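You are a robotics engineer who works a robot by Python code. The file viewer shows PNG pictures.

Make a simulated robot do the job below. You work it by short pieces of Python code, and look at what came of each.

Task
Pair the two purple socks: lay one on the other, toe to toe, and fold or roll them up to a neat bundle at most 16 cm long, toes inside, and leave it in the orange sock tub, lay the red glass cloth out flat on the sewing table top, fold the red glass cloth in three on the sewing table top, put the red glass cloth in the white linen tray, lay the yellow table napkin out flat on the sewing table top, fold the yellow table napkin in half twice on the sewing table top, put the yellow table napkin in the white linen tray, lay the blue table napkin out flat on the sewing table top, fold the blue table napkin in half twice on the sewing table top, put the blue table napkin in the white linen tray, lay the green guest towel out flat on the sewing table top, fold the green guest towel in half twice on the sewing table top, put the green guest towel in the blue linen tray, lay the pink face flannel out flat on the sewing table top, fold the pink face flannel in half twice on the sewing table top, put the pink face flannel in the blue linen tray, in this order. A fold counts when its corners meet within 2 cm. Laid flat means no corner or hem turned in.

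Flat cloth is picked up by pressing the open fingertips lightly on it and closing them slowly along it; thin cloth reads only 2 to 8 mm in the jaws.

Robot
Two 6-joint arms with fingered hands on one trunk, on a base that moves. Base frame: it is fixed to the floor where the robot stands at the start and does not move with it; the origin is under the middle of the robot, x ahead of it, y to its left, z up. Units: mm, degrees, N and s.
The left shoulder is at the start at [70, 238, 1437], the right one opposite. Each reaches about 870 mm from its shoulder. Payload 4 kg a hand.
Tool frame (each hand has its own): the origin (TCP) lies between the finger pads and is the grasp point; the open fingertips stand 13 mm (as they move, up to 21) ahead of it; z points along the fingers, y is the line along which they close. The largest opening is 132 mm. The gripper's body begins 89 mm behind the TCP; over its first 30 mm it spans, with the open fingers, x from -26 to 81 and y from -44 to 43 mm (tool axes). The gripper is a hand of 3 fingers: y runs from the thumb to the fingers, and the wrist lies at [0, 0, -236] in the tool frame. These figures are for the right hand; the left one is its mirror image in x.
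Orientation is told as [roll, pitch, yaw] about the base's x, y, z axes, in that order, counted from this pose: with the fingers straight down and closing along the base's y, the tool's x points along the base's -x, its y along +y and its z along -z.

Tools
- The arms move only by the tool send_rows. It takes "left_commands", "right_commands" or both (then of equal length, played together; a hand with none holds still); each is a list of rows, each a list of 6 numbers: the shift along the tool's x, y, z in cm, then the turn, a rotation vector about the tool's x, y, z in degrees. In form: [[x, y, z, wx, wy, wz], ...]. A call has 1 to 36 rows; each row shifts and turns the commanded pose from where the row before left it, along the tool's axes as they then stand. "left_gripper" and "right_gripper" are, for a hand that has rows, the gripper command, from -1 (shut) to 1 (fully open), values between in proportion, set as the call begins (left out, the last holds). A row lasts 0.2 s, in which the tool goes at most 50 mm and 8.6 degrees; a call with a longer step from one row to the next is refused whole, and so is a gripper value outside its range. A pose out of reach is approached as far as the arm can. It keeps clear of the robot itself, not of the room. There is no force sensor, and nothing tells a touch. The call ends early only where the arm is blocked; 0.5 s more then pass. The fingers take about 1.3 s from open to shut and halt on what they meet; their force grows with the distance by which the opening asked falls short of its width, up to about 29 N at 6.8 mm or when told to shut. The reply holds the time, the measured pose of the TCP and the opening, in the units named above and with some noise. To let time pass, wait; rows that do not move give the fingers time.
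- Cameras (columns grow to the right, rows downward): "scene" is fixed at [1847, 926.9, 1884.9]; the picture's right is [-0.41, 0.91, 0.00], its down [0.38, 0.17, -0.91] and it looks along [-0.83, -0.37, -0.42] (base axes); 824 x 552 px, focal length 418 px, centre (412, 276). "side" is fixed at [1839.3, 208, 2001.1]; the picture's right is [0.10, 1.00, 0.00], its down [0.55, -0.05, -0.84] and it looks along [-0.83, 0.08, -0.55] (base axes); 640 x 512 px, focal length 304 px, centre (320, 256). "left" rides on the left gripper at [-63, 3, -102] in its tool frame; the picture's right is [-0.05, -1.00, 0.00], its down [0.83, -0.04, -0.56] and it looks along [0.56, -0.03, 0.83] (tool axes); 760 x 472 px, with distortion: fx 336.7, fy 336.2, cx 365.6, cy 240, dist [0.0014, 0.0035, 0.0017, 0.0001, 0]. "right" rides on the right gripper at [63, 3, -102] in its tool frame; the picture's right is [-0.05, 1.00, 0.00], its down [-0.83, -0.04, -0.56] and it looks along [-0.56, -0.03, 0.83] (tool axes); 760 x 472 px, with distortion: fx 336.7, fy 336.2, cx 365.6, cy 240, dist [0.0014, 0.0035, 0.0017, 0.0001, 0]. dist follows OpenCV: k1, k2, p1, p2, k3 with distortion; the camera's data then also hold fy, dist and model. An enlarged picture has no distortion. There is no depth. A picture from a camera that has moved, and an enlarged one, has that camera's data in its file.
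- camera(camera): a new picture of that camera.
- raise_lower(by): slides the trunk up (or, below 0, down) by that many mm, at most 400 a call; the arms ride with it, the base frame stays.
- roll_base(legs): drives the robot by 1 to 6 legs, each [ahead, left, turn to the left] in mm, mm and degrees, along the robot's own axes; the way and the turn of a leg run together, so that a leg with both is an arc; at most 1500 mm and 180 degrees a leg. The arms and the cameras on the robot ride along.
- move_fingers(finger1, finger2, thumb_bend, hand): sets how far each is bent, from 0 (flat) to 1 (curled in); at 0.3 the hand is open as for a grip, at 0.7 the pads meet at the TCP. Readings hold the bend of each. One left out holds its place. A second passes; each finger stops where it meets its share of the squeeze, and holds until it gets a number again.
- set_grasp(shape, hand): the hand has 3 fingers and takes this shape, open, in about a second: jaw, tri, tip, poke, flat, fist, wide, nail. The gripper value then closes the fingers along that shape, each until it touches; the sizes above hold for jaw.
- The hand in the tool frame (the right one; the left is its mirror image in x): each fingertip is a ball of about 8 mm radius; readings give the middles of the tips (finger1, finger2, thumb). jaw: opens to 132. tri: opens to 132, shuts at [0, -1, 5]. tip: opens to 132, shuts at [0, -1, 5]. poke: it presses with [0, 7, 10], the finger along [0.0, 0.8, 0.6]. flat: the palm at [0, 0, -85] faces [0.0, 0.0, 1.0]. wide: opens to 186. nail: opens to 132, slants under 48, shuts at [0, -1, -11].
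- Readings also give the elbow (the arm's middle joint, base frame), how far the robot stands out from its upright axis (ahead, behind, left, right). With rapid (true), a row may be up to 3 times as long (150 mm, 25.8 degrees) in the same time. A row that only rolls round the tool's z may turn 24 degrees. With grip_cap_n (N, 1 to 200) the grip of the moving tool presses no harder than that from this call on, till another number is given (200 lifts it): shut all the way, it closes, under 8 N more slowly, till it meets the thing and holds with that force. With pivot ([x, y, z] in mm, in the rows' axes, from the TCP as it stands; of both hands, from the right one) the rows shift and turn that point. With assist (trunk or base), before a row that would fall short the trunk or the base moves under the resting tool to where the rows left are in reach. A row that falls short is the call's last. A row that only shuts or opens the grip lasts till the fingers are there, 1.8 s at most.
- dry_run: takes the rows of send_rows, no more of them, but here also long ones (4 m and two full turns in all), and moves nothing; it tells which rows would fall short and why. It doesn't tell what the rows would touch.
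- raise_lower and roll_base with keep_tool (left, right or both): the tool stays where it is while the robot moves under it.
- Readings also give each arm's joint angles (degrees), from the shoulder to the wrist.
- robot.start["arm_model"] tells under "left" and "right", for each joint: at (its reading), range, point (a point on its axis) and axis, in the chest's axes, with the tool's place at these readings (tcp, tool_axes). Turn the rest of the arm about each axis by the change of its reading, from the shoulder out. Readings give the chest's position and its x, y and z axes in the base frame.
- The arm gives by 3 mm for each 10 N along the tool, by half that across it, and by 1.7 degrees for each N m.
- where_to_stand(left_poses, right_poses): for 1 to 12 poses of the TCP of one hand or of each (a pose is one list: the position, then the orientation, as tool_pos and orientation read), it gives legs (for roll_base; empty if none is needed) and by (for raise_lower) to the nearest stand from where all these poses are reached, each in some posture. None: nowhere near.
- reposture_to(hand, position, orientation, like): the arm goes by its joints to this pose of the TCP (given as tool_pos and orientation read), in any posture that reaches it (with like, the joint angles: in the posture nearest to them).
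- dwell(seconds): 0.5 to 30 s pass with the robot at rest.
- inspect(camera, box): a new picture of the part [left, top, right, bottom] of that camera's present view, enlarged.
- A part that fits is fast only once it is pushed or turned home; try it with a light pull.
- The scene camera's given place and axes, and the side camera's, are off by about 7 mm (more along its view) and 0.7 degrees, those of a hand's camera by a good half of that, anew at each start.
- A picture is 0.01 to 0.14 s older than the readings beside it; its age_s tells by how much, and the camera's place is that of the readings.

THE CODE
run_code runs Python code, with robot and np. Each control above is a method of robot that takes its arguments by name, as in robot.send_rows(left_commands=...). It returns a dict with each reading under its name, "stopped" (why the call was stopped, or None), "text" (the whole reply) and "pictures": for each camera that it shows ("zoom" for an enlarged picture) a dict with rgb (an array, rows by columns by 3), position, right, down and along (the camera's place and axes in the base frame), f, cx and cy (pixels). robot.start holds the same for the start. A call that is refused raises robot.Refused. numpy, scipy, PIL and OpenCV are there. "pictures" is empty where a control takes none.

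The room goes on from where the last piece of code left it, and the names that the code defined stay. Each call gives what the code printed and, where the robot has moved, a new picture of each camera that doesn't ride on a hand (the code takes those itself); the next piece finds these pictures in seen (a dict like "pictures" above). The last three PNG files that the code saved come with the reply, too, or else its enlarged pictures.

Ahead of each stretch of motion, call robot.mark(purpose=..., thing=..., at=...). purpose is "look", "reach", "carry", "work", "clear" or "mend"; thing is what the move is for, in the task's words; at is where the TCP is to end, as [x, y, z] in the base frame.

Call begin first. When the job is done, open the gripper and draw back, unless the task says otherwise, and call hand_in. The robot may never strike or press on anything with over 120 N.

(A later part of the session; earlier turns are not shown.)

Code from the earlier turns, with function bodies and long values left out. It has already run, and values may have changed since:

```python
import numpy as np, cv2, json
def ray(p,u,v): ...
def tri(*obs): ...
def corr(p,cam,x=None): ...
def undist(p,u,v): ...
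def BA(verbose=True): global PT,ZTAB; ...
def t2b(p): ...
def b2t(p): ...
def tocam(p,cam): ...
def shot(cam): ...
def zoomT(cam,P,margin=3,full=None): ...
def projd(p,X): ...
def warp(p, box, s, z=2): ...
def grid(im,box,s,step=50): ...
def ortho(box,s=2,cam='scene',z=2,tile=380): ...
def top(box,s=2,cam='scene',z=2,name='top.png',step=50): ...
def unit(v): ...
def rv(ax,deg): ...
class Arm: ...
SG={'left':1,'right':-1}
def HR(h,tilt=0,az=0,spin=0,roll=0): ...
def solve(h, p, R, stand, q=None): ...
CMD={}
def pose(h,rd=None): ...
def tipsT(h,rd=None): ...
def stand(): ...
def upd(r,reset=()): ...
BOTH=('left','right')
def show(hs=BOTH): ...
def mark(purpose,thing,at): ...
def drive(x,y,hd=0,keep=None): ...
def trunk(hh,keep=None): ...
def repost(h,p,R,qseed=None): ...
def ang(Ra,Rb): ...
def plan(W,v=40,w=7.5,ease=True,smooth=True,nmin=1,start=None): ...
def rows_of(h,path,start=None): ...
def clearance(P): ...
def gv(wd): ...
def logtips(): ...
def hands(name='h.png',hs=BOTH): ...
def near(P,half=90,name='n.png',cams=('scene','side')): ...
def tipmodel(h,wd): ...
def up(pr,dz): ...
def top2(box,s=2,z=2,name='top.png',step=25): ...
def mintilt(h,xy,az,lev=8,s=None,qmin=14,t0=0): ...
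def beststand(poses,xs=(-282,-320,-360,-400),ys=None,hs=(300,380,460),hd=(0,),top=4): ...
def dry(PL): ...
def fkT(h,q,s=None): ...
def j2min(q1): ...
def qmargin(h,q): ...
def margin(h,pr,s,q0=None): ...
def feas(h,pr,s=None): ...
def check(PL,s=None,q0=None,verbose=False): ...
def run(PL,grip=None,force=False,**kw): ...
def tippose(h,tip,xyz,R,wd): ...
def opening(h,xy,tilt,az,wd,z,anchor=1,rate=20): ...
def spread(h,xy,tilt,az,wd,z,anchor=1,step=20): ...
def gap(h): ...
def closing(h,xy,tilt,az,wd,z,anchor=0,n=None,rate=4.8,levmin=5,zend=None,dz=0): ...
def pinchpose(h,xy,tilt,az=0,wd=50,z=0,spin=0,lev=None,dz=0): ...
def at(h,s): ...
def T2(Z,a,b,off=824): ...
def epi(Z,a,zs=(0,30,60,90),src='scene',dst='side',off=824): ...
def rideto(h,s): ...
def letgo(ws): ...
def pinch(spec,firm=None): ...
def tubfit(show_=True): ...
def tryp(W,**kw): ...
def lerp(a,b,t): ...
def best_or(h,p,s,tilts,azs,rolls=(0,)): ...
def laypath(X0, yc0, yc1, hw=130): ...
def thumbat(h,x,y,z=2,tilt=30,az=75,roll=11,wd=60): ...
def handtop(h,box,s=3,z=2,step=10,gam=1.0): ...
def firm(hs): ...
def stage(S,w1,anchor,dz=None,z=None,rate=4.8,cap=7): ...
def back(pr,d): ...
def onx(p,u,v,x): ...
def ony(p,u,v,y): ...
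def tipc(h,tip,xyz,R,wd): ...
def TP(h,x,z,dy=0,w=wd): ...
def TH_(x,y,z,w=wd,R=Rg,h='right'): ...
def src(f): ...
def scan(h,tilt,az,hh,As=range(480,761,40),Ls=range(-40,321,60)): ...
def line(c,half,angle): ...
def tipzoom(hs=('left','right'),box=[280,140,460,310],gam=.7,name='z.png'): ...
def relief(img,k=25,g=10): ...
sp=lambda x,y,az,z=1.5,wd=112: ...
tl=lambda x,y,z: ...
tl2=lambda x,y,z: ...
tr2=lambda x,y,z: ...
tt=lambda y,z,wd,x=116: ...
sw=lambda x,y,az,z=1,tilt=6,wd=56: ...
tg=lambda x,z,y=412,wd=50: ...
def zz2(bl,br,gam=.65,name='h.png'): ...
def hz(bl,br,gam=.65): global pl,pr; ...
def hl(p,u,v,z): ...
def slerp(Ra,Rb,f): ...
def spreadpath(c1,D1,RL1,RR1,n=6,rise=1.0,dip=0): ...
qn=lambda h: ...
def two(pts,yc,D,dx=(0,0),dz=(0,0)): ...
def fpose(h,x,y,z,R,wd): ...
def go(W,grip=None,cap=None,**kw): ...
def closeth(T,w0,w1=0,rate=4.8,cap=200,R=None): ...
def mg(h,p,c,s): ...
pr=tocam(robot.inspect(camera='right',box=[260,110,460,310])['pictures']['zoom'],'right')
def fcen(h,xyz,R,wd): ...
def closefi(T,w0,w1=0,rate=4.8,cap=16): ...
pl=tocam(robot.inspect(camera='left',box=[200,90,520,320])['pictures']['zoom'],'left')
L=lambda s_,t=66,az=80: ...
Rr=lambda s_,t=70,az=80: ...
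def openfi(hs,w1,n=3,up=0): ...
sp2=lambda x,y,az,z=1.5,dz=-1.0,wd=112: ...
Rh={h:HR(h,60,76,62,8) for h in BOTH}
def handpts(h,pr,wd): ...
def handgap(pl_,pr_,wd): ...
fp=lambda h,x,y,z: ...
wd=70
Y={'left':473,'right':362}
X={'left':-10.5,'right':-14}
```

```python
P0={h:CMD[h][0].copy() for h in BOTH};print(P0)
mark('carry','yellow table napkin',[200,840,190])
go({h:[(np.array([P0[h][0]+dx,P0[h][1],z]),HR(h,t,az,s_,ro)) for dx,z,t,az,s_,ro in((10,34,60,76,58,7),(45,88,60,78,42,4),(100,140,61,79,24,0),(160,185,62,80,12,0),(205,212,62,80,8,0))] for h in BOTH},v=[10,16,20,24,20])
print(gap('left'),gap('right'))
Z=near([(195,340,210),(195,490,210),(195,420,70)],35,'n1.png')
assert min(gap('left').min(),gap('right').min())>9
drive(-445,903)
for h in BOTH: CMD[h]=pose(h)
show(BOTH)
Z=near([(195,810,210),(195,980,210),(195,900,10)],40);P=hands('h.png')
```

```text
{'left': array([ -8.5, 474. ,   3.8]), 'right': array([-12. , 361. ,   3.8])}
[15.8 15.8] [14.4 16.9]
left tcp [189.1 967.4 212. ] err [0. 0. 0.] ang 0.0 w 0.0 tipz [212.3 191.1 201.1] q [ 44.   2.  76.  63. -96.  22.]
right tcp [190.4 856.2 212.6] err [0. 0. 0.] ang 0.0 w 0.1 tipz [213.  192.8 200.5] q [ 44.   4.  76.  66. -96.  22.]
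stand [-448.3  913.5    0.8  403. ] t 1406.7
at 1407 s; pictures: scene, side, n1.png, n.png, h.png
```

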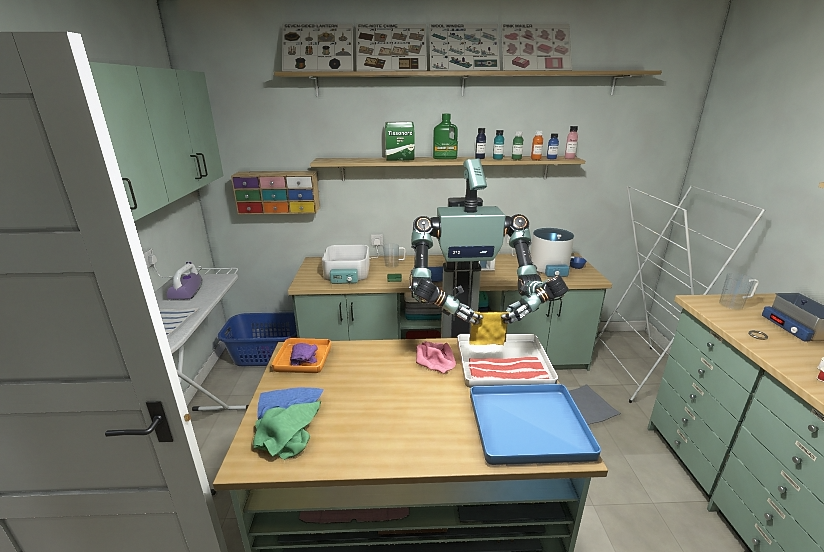

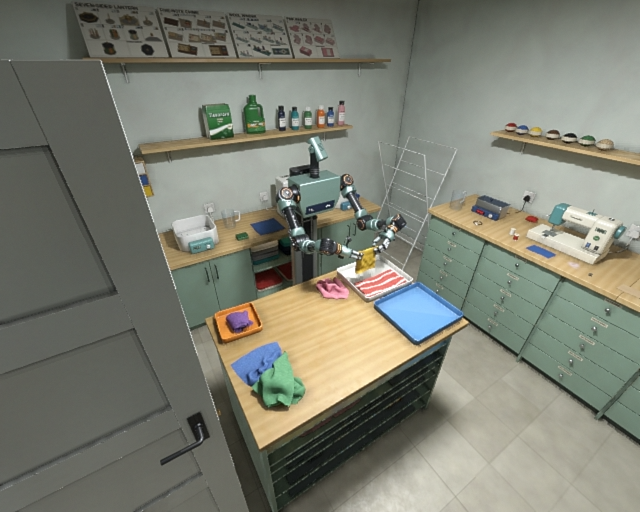

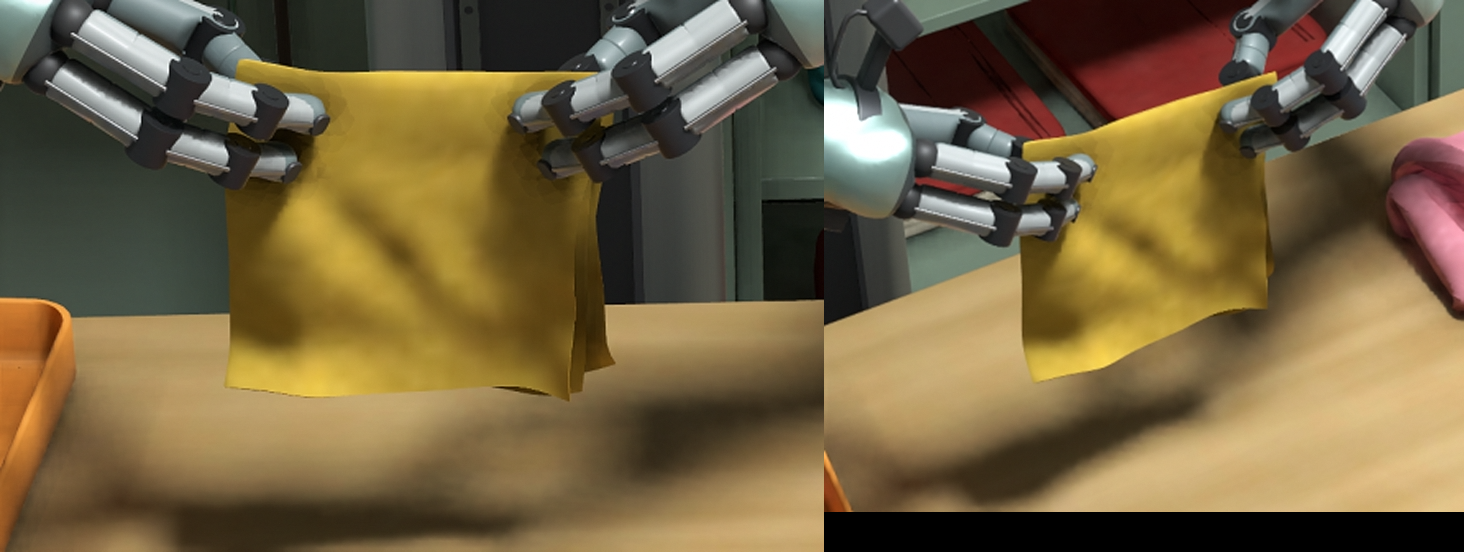

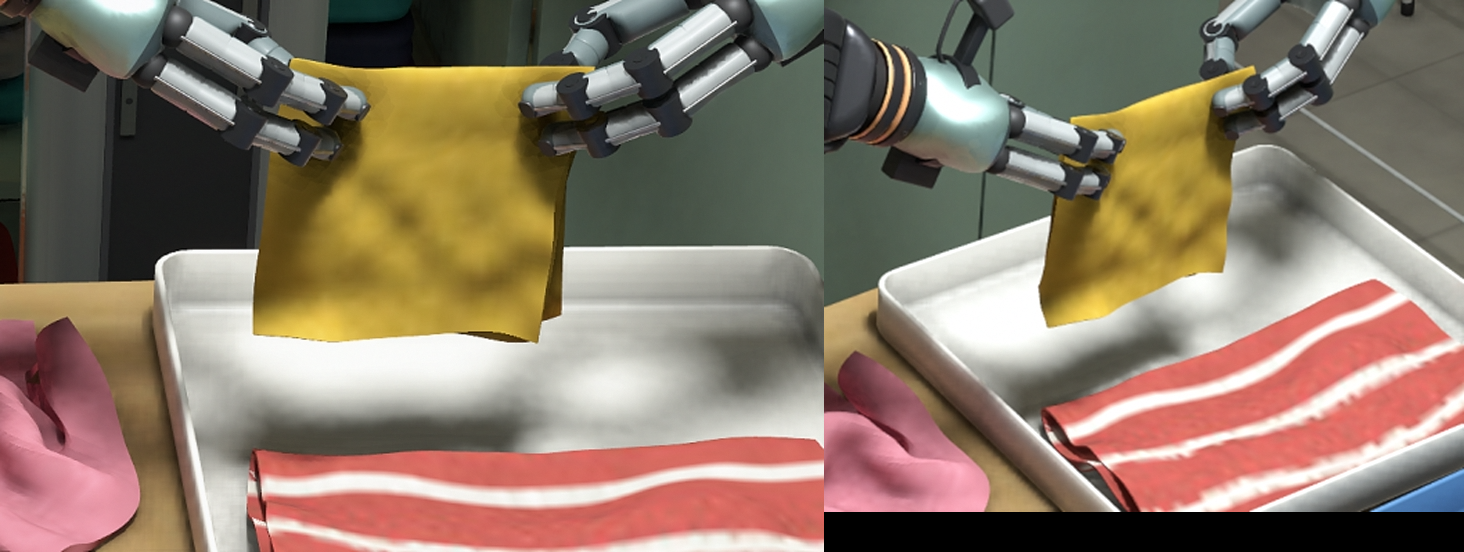

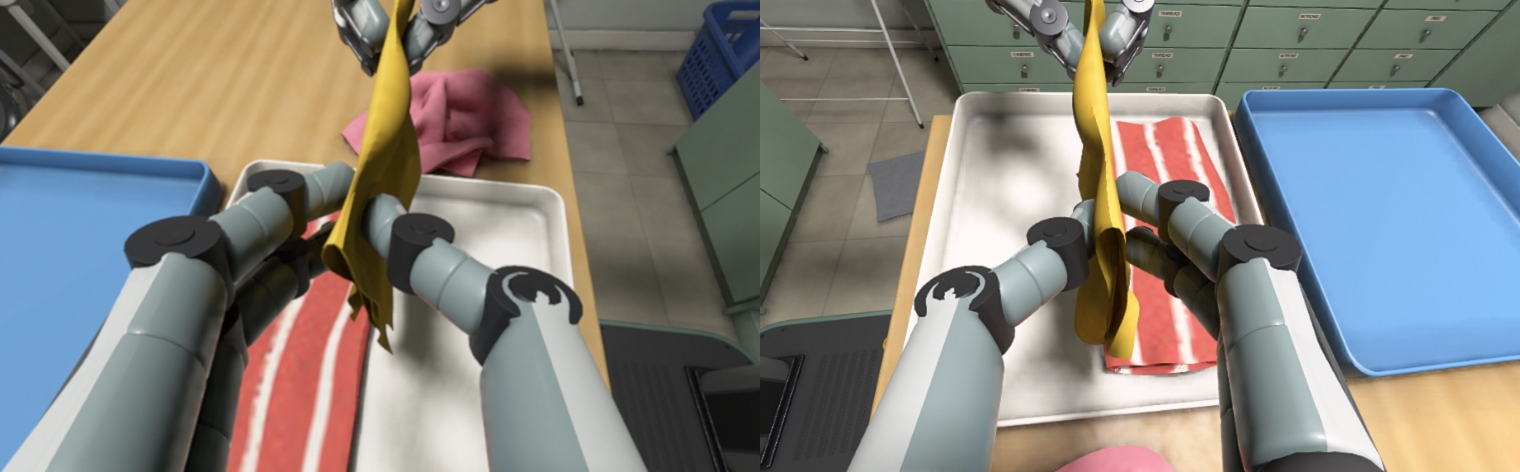

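```python
import time
show(BOTH); print(stand())
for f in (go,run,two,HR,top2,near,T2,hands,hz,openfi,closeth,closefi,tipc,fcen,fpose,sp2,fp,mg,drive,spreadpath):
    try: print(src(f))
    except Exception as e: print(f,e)
```

```text
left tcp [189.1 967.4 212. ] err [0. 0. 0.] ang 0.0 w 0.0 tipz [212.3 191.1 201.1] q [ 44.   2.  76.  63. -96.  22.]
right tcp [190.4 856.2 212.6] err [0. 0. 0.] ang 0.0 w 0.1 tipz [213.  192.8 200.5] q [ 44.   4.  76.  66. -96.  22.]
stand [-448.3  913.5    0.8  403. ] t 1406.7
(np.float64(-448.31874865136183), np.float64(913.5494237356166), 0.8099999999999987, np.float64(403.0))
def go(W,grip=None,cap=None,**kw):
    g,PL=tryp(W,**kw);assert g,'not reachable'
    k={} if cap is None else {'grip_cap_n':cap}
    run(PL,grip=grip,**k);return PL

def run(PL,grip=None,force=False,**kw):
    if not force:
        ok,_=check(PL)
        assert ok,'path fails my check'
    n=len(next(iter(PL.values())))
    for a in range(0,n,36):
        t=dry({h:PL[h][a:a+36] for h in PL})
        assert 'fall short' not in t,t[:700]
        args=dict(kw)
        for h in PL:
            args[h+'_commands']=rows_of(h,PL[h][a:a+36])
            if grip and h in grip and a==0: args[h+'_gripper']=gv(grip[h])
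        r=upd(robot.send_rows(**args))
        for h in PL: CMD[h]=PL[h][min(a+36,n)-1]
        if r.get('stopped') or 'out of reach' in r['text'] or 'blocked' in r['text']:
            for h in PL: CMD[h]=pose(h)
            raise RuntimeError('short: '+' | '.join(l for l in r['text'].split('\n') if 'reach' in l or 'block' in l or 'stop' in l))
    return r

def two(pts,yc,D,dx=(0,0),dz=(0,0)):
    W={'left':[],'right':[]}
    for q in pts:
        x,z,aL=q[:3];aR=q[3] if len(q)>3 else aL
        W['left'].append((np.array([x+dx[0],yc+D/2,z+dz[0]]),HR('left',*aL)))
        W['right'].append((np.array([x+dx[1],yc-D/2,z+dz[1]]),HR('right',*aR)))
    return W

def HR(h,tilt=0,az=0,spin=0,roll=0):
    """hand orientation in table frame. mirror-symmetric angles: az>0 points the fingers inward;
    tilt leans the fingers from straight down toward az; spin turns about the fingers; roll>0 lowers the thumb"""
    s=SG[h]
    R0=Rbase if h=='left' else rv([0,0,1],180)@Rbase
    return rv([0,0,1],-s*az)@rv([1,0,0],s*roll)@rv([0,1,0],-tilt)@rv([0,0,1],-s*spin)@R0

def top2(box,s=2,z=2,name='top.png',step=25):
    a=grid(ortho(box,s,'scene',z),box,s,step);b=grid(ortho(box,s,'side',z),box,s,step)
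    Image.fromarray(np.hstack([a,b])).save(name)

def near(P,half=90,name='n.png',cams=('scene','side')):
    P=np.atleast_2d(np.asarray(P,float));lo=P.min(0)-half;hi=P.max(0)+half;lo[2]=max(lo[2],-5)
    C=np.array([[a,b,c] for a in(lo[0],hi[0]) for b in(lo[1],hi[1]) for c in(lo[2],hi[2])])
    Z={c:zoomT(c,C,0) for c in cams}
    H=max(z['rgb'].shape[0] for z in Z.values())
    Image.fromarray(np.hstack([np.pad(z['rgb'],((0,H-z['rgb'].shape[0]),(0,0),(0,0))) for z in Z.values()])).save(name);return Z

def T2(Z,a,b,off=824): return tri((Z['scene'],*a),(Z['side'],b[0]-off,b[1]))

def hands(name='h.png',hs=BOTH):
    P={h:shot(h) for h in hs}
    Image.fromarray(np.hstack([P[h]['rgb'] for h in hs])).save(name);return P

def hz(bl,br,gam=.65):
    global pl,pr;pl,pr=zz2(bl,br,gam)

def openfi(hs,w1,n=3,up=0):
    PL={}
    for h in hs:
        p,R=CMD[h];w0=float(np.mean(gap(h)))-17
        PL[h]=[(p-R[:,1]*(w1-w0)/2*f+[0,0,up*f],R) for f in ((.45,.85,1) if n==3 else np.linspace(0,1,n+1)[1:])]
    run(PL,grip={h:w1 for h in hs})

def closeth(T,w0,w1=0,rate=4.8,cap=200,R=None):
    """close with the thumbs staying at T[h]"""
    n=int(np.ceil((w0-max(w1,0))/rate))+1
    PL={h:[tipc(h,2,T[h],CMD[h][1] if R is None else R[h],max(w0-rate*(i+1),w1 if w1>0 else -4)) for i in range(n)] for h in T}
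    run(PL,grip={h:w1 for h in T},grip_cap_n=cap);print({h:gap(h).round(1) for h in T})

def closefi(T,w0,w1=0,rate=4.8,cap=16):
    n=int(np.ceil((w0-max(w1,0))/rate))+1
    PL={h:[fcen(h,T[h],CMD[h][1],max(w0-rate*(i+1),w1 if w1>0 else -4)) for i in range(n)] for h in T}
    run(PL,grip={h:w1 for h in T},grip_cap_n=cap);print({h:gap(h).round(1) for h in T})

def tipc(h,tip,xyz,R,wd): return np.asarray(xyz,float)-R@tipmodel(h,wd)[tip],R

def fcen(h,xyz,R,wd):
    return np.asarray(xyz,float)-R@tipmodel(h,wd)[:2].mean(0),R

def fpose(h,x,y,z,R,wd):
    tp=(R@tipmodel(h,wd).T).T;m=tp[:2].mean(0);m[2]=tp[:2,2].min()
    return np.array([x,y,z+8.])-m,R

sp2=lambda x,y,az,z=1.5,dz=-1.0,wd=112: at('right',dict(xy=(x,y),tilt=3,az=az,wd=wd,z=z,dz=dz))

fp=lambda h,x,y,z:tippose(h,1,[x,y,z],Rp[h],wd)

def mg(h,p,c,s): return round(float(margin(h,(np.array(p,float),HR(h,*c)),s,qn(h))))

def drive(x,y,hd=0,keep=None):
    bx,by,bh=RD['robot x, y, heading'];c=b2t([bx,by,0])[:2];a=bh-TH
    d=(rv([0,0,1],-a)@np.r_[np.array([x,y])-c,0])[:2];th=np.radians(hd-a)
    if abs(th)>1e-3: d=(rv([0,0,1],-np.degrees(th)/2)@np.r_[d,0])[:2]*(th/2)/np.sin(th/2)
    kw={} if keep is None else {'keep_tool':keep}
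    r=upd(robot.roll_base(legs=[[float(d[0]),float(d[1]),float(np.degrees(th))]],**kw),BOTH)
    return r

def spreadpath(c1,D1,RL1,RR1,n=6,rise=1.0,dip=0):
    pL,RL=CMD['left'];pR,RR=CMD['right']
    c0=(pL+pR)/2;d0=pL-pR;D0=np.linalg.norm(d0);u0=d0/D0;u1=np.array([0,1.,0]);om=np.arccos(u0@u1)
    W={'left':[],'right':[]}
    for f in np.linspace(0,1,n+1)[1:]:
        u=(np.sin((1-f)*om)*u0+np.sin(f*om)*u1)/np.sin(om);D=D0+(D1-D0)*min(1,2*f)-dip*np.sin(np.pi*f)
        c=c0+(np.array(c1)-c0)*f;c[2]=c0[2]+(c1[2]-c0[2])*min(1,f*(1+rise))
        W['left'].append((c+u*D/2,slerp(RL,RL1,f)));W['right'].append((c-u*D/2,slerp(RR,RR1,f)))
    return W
at 1407 s; pictures: none, as the robot has not moved
```

```python
Z=near([[190,910,100]],200,'n.png')
P=hands('h.png')
top2((0,760,420,1180),2,10,'top.png')
print(gap('left'),gap('right'))
```

```text
[15.8 15.8] [14.4 16.9]
at 1407 s; pictures: n.png, h.png
```

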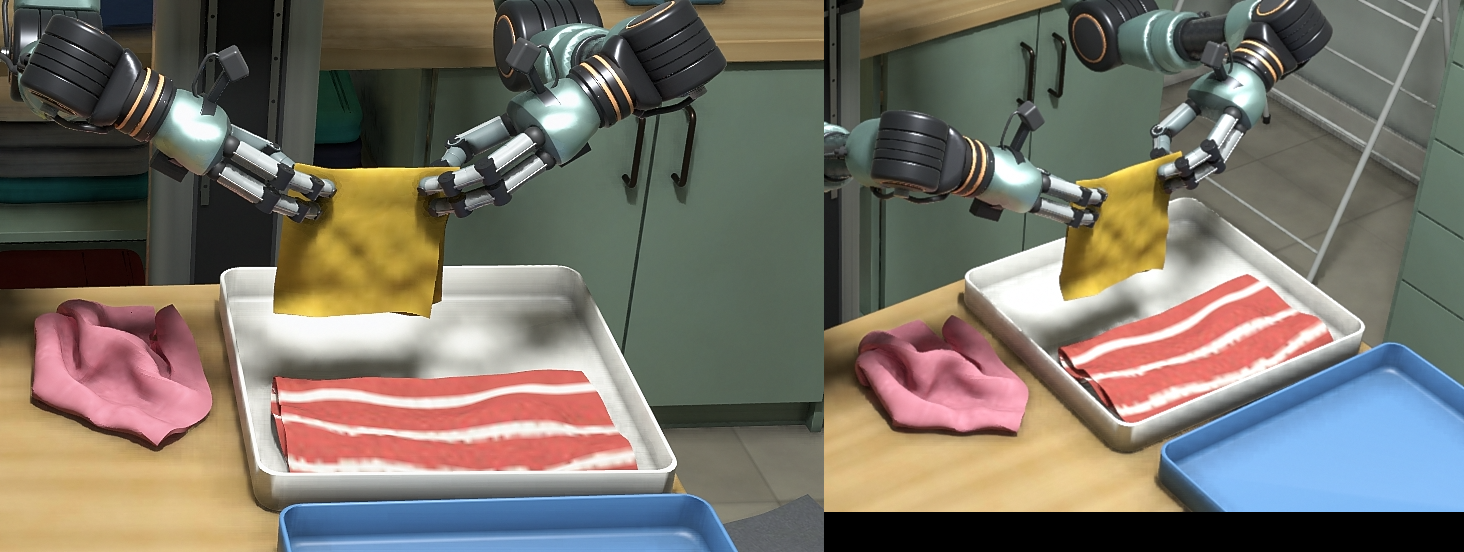

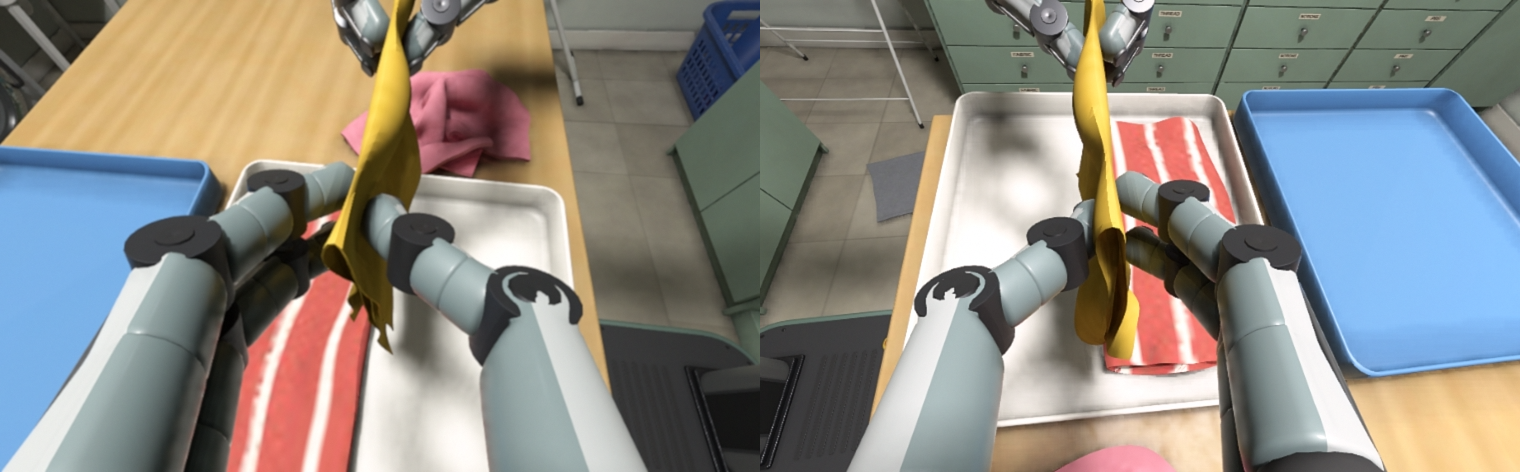

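```python
print(T2(Z,(276,315),(1065,299)),T2(Z,(430,317),(1163,271)))
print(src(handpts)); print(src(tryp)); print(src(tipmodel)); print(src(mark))
def rimclr(h,p,R,wd,X=(37,360),Y=(797,1145),zr=42):
    P=handpts(h,(np.array(p,float),R),wd)
    return P
try:
    P=handpts('right',CMD['right'],16);print(type(P),np.shape(P))
except Exception as e: print(e)
```

```text
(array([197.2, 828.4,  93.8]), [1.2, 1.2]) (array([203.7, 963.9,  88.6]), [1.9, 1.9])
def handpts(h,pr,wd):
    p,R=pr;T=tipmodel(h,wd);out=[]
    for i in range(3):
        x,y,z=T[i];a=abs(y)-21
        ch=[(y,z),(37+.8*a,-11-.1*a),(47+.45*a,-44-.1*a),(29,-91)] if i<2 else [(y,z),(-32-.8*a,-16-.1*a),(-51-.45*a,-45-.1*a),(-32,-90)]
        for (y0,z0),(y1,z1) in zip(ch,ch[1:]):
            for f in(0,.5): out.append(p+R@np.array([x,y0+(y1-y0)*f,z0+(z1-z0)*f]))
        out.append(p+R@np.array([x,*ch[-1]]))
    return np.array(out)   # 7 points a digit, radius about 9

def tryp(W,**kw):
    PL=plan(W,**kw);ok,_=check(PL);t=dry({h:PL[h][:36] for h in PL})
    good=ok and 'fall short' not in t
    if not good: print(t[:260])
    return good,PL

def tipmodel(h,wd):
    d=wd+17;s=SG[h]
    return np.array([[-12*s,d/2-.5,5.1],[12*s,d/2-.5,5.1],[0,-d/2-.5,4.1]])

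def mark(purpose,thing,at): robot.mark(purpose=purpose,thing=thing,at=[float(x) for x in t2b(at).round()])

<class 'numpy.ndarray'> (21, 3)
at 1407 s; pictures: none, as the robot has not moved
```

```python
def trayclr(h,pr,wd,X=(39,358),Y=(799,1143),zr=42):
    P=handpts(h,pr,wd)
    # densify
    Q=[]
    for d in range(3):
        c=P[7*d:7*d+7]
        for a,b in zip(c,c[1:]): Q+=[a,(a+b)/2]
        Q.append(c[-1])
    Q=np.array(Q)
    dx=np.minimum(abs(Q[:,0]-X[0]),abs(Q[:,0]-X[1]));dy=np.minimum(abs(Q[:,1]-Y[0]),abs(Q[:,1]-Y[1]))
    d=np.hypot(np.maximum(np.minimum(dx,dy)-3,0),np.maximum(Q[:,2]-zr,0))-10
    return round(float(d.min()),1),round(float(Q[:,2].min()-9),1)
for tilt in (62,54,48):
  for spin in (30,45,60):
    for z in (42,50,58):
        print(tilt,spin,z,[trayclr('right',(np.array([88,841,z]),HR('right',tilt,80,spin,0)),w) for w in (0,24)],mg('right',[88,841,z],(tilt,80,spin,0),stand()),mg('left',[88,952,z],(tilt,80,spin,0),stand()))
```

```text
62 30 42 [(-9.6, 25.0), (-10.0, 21.8)] 27 20
62 30 50 [(-1.6, 33.0), (-4.7, 29.8)] 27 20
62 30 58 [(6.1, 41.0), (2.7, 37.8)] 26 20
62 45 42 [(-10.0, 25.1), (-10.0, 18.0)] 27 20
62 45 50 [(-9.7, 33.1), (-10.0, 26.0)] 27 20
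62 45 58 [(-1.7, 41.1), (-5.2, 34.0)] 26 20
62 60 42 [(-10.0, 18.7), (-10.0, 15.0)] 27 20
62 60 50 [(-10.0, 26.7), (-10.0, 23.0)] 27 20
62 60 58 [(-7.3, 34.7), (-10.0, 31.0)] 26 20
54 30 42 [(-3.1, 24.8), (-6.5, 22.1)] 22 15
54 30 50 [(4.1, 32.8), (0.1, 30.1)] 22 15
54 30 58 [(11.8, 40.8), (7.6, 38.1)] 21 15
54 45 42 [(-10.0, 25.4), (-10.0, 18.6)] 22 15
54 45 50 [(-3.3, 33.4), (-6.4, 26.6)] 22 15
54 45 58 [(4.7, 41.4), (0.6, 34.6)] 21 15
54 60 42 [(-9.4, 24.3), (-10.0, 15.9)] 22 15
54 60 50 [(-8.3, 32.3), (-10.0, 23.9)] 22 15
54 60 58 [(-0.5, 40.3), (-5.1, 31.9)] 21 15
48 30 42 [(0.9, 24.8), (-3.4, 22.5)] 18 10
48 30 50 [(8.4, 32.8), (3.7, 30.5)] 17 10
48 30 58 [(15.6, 40.8), (10.3, 38.5)] 16 10
48 45 42 [(-6.5, 25.5), (-9.0, 19.2)] 18 10
48 45 50 [(1.4, 33.5), (-3.0, 27.2)] 17 10
48 45 58 [(8.7, 41.5), (4.8, 35.2)] 16 10
48 60 42 [(-9.0, 24.5), (-10.0, 16.7)] 18 10
48 60 50 [(-4.2, 32.5), (-8.3, 24.7)] 17 10
48 60 58 [(3.8, 40.5), (-1.0, 32.7)] 16 10
at 1407 s; pictures: none, as the robot has not moved
```

```python
mark('carry','yellow table napkin',[92,897,56])
pts=[(200,178,(62,80,8,0)),(203,146,(61,80,10,0)),(190,130,(60,80,16,0)),(160,112,(59,80,24,0)),(128,88,(58,80,30,0)),(106,68,(57,80,35,0))]
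W=two(pts,897,112)
go(W,v=22)
upd(robot.dwell(seconds=.5),BOTH)
Z=near([[150,900,40]],130,'n.png');P=hands('h.png');show(BOTH)
```

```text
left tcp [108.1 947.6  68.5] err [0. 0. 0.] ang 0.0 w 0.0 tipz [69.2 52.7 54.9] q [ 22.  -2.  88.  54. -94. -13.]
right tcp [104.5 840.6  67.2] err [0. 0. 0.] ang 0.0 w 0.1 tipz [67.3 52.4 51.9] q [ 21.   6.  90.  62. -92. -13.]
stand [-448.6  909.3    0.8  402.2] t 1410.5
at 1411 s; pictures: scene, side, n.png, h.png
```

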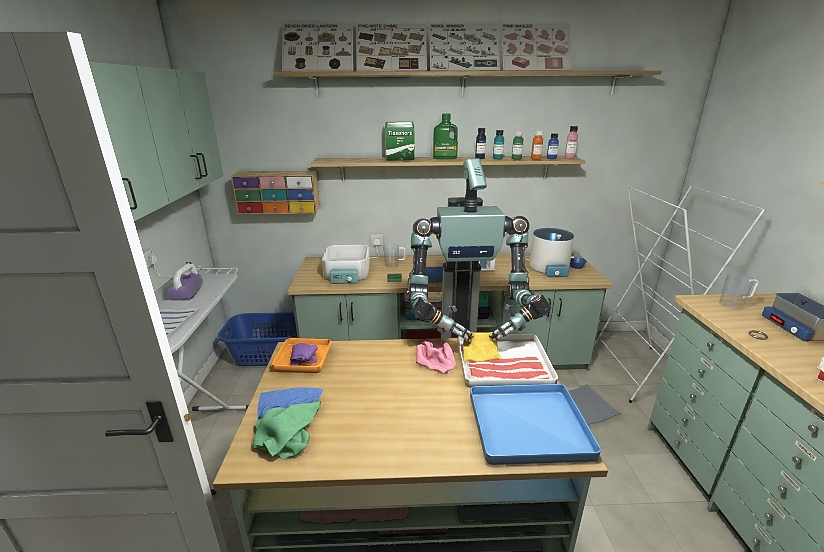

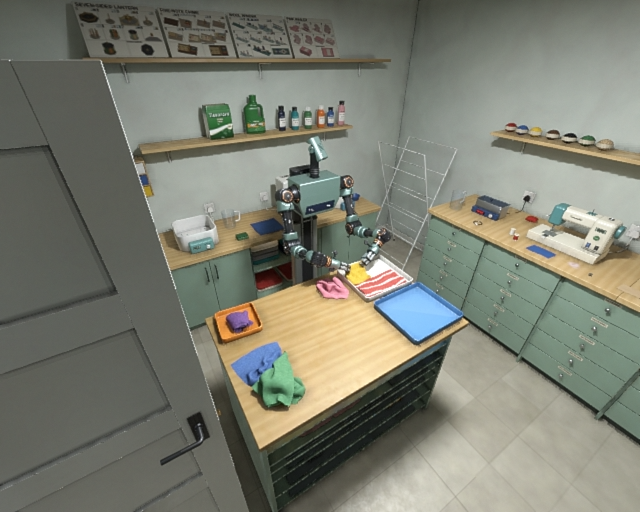

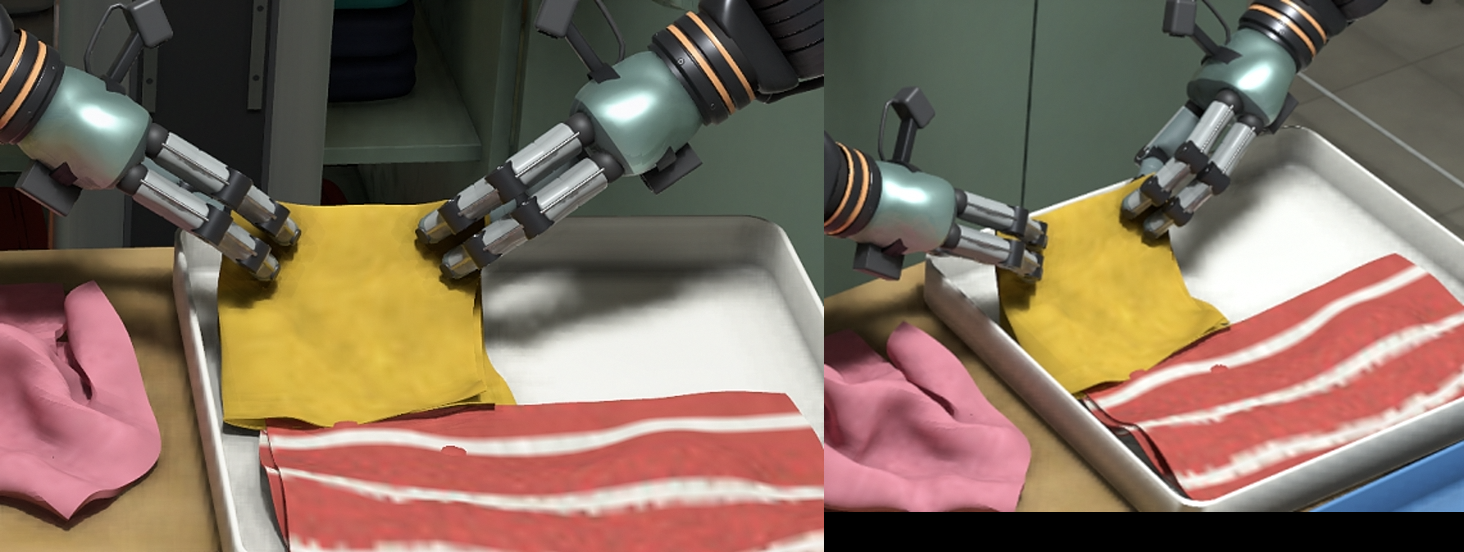

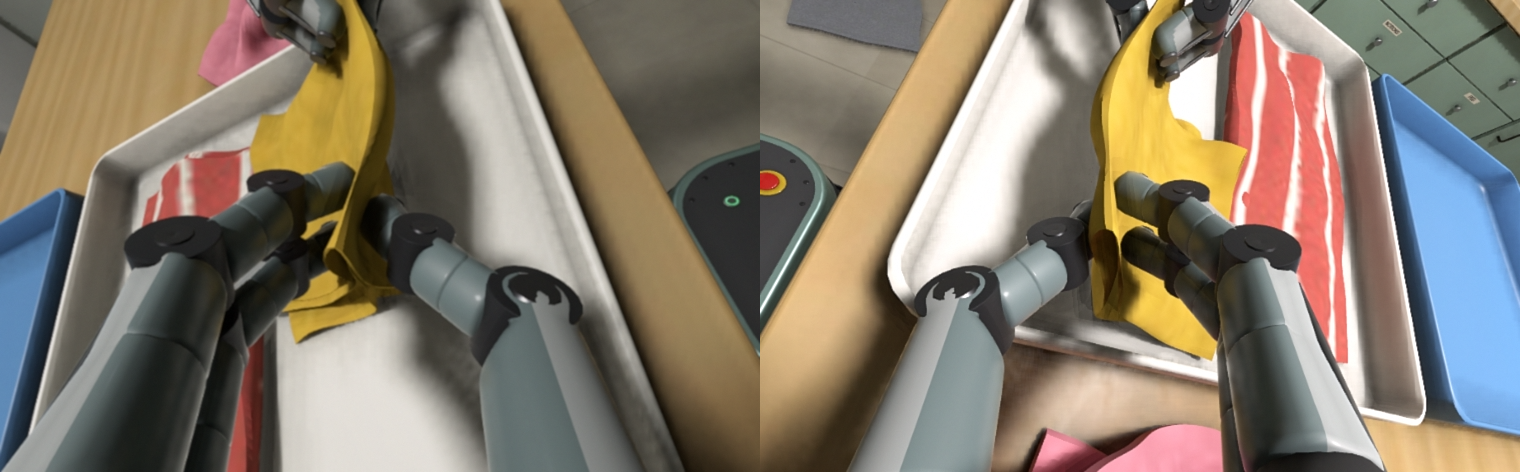

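```python
W=two([(94,58,(57,80,38,0))],897,106)
go(W,v=14)
mark('clear','yellow table napkin',[94,897,130])
# open with thumbs staying
PL={}
for h in BOTH:
    p,R=CMD[h]
    PL[h]=[(p+R[:,1]*12*f,R) for f in (.45,.85,1)]
run(PL,grip={h:24 for h in BOTH})
W={}
for h in BOTH:
    p,R=CMD[h];s=SG[h]
    W[h]=[(p+[-4,s*22,8],R),(p+[-8,s*48,22],R),(p+[-20,s*90,90],HR(h,57,80,30,0))]
print([trayclr('right',w,24) for w in W['right']])
go(W,v=22)
upd(robot.dwell(seconds=.6),BOTH)
Z=near([[130,890,10]],100,'n.png');P=hands('h.png');top2((0,760,380,1160),2,12,'top.png')
```

```text
[(12.4, 50.1), (21.1, 64.1), (93.9, 134.2)]
at 1416 s; pictures: scene, side, n.png, h.png
```

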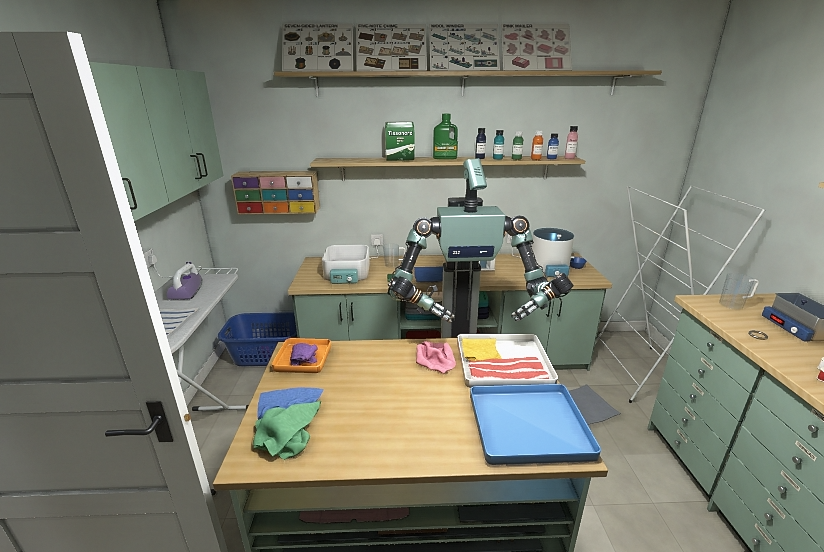

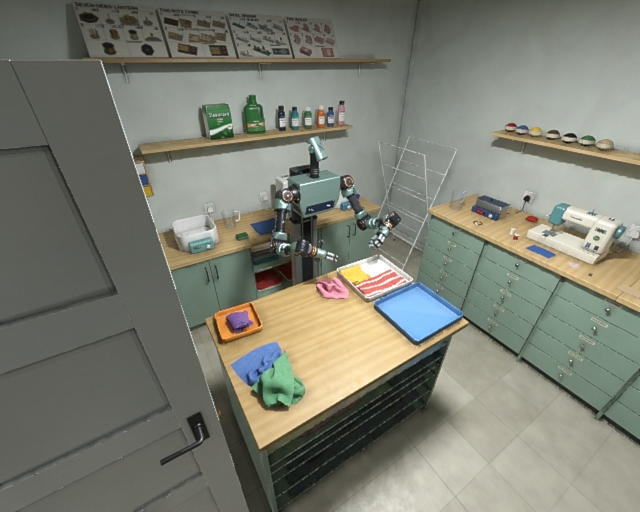

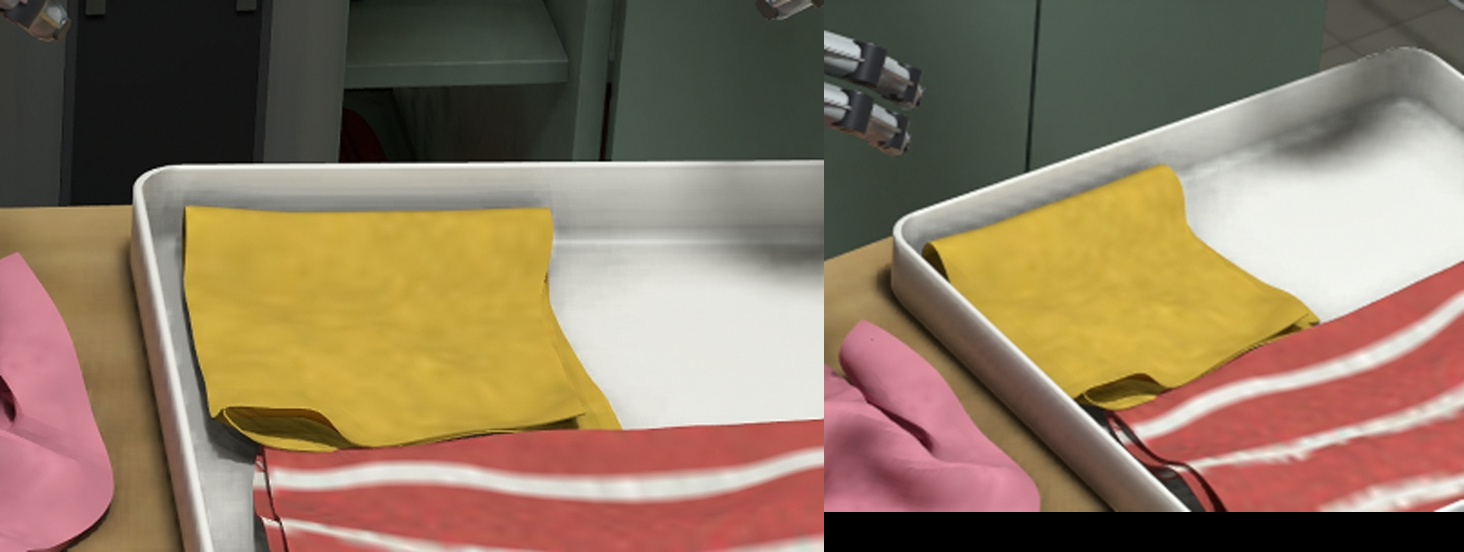

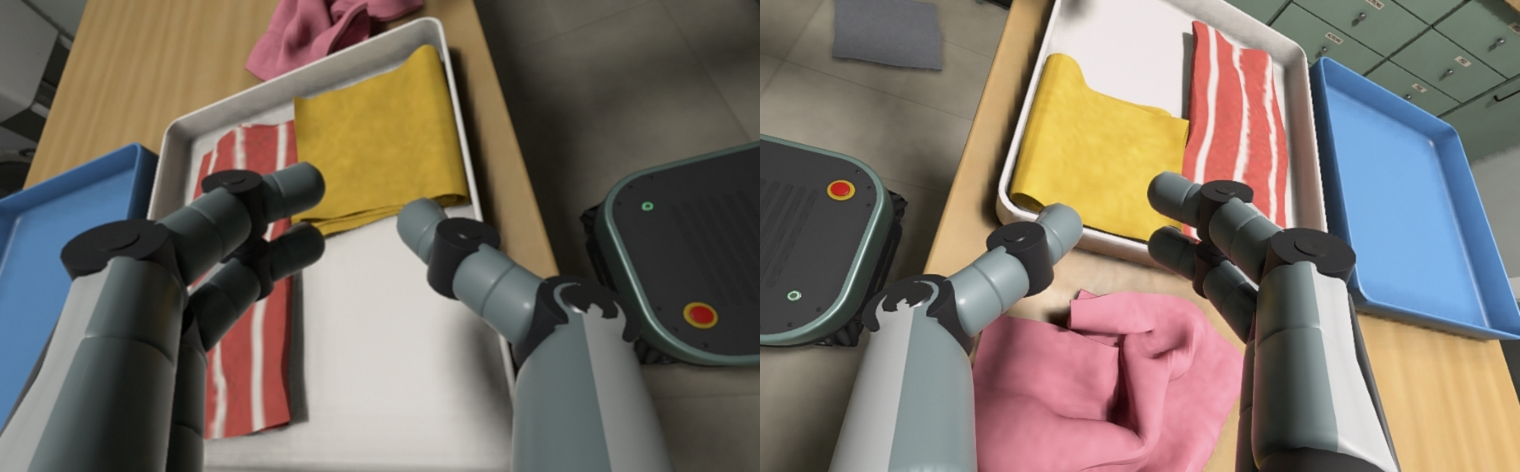

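```python
Z=near([[185,962,12]],28,'n.png')
hz((270,180,380,250),(370,85,470,150))
```

```text
at 1416 s; pictures: n.png, h.png
```

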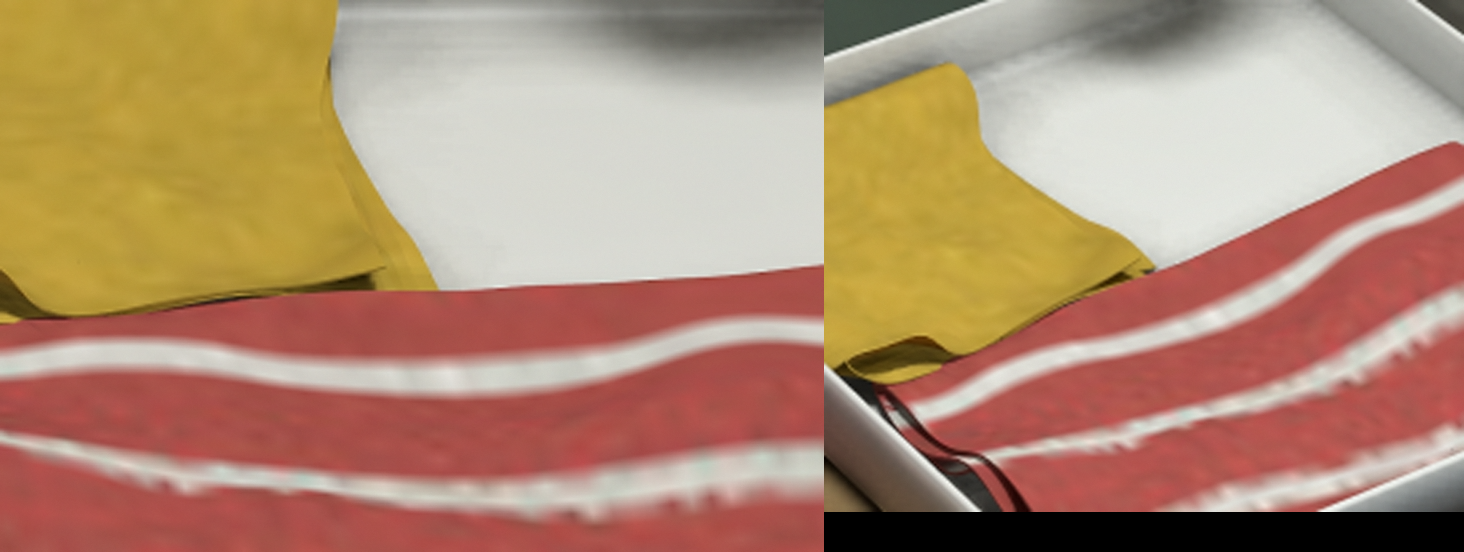

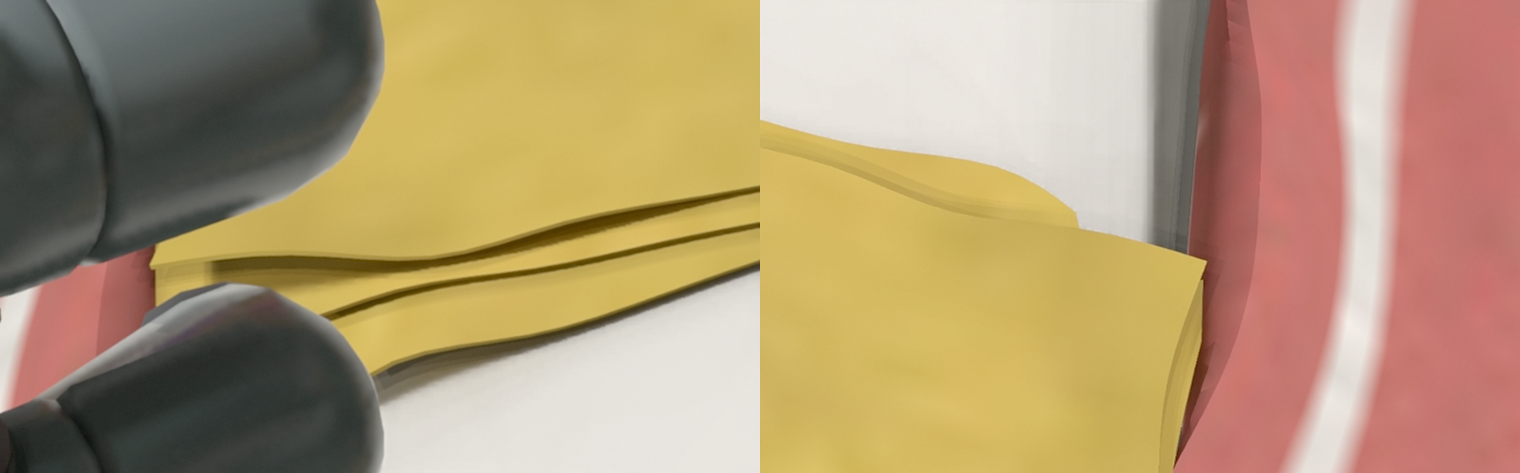

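```python
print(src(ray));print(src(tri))
top=tri((Z['scene'],385,267),(pl,152,267),(pr,1206-760,262));print(top)
for z in (4,6,9,12): print(z,ray(pr,1076-760,212,z))
for z in (4,6,9): print(z,ray(Z['scene'],437,290,z),ray(pl,372,373,z))
```

```text
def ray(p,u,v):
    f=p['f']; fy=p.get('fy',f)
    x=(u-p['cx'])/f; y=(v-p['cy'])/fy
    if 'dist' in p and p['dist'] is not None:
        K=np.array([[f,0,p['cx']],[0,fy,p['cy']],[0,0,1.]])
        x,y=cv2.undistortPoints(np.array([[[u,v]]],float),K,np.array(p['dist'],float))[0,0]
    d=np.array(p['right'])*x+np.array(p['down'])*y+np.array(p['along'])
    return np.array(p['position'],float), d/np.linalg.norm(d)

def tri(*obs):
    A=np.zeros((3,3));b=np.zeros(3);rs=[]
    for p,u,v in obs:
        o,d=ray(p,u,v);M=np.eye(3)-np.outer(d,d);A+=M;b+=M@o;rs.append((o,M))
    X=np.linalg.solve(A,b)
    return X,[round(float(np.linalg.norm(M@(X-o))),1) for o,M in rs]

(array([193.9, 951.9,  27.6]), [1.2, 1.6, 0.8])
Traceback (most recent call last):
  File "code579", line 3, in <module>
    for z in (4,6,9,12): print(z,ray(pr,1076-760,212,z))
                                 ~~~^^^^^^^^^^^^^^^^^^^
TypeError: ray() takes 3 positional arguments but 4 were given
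at 1416 s; pictures: none, as the robot has not moved
```

```python
def onz(p,u,v,z):
    o,d=ray(p,u,v);return (o+d*(z-o[2])/d[2]).round(1)
for z in (4,6,9,12): print(z,onz(pr,1076-760,212,z))
for z in (4,6,9): print(z,onz(Z['scene'],437,290,z),onz(pl,372,373,z))
print(onz(pr,1202-760,281,22),onz(pr,1202-760,281,18))
print(tri((Z['side'],1155-824,269),(pr,1076-760,212)))
print(tri((Z['scene'],376,272),(pr,1202-760,281)))
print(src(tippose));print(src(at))
```

```text
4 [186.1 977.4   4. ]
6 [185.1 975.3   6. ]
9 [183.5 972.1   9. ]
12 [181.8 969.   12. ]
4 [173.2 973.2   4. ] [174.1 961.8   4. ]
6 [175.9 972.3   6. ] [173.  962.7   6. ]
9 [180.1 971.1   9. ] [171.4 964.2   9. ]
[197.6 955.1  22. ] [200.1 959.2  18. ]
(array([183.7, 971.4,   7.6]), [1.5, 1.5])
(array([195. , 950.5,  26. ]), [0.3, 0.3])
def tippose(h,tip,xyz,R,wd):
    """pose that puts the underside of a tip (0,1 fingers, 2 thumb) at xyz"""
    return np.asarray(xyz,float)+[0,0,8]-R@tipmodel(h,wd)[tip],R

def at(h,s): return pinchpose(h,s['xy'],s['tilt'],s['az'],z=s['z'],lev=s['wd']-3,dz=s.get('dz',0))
at 1416 s; pictures: none, as the robot has not moved
```

```python
Rt=HR('left',45,80,45,0);wd=60
tp=lambda x,y,z:tippose('left',2,[x,y,z],Rt,wd)
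print(mg('left',tp(177,968,3)[0],(45,80,45,0),stand()))
H=handpts('left',tp(186,956,3),wd);print(H.round()[[0,1,2,7,8,9,14,15,16,17,18]])
mark('work','yellow table napkin',tp(186,956,3)[0])
go({'left':[tp(170,985,60),tp(176,969,22)]},grip={'left':wd},v=24)
P=hands('h.png',('left',));Z=near([[185,962,12]],45,'n.png');print(tipsT('left').round(1))
```

```text
25
[[239. 919.  55.]
 [243. 923.  64.]
 [247. 927.  74.]
 [254. 934.  43.]
 [258. 938.  52.]
 [261. 942.  62.]
 [186. 956.  11.]
 [182. 965.  17.]
 [178. 974.  23.]
 [171. 986.  30.]
 [164. 999.  37.]]
[[230.9 932.9  71.7]
 [245.1 947.   60.7]
 [178.1 969.9  28.7]]
at 1418 s; pictures: scene, side, h.png, n.png
```

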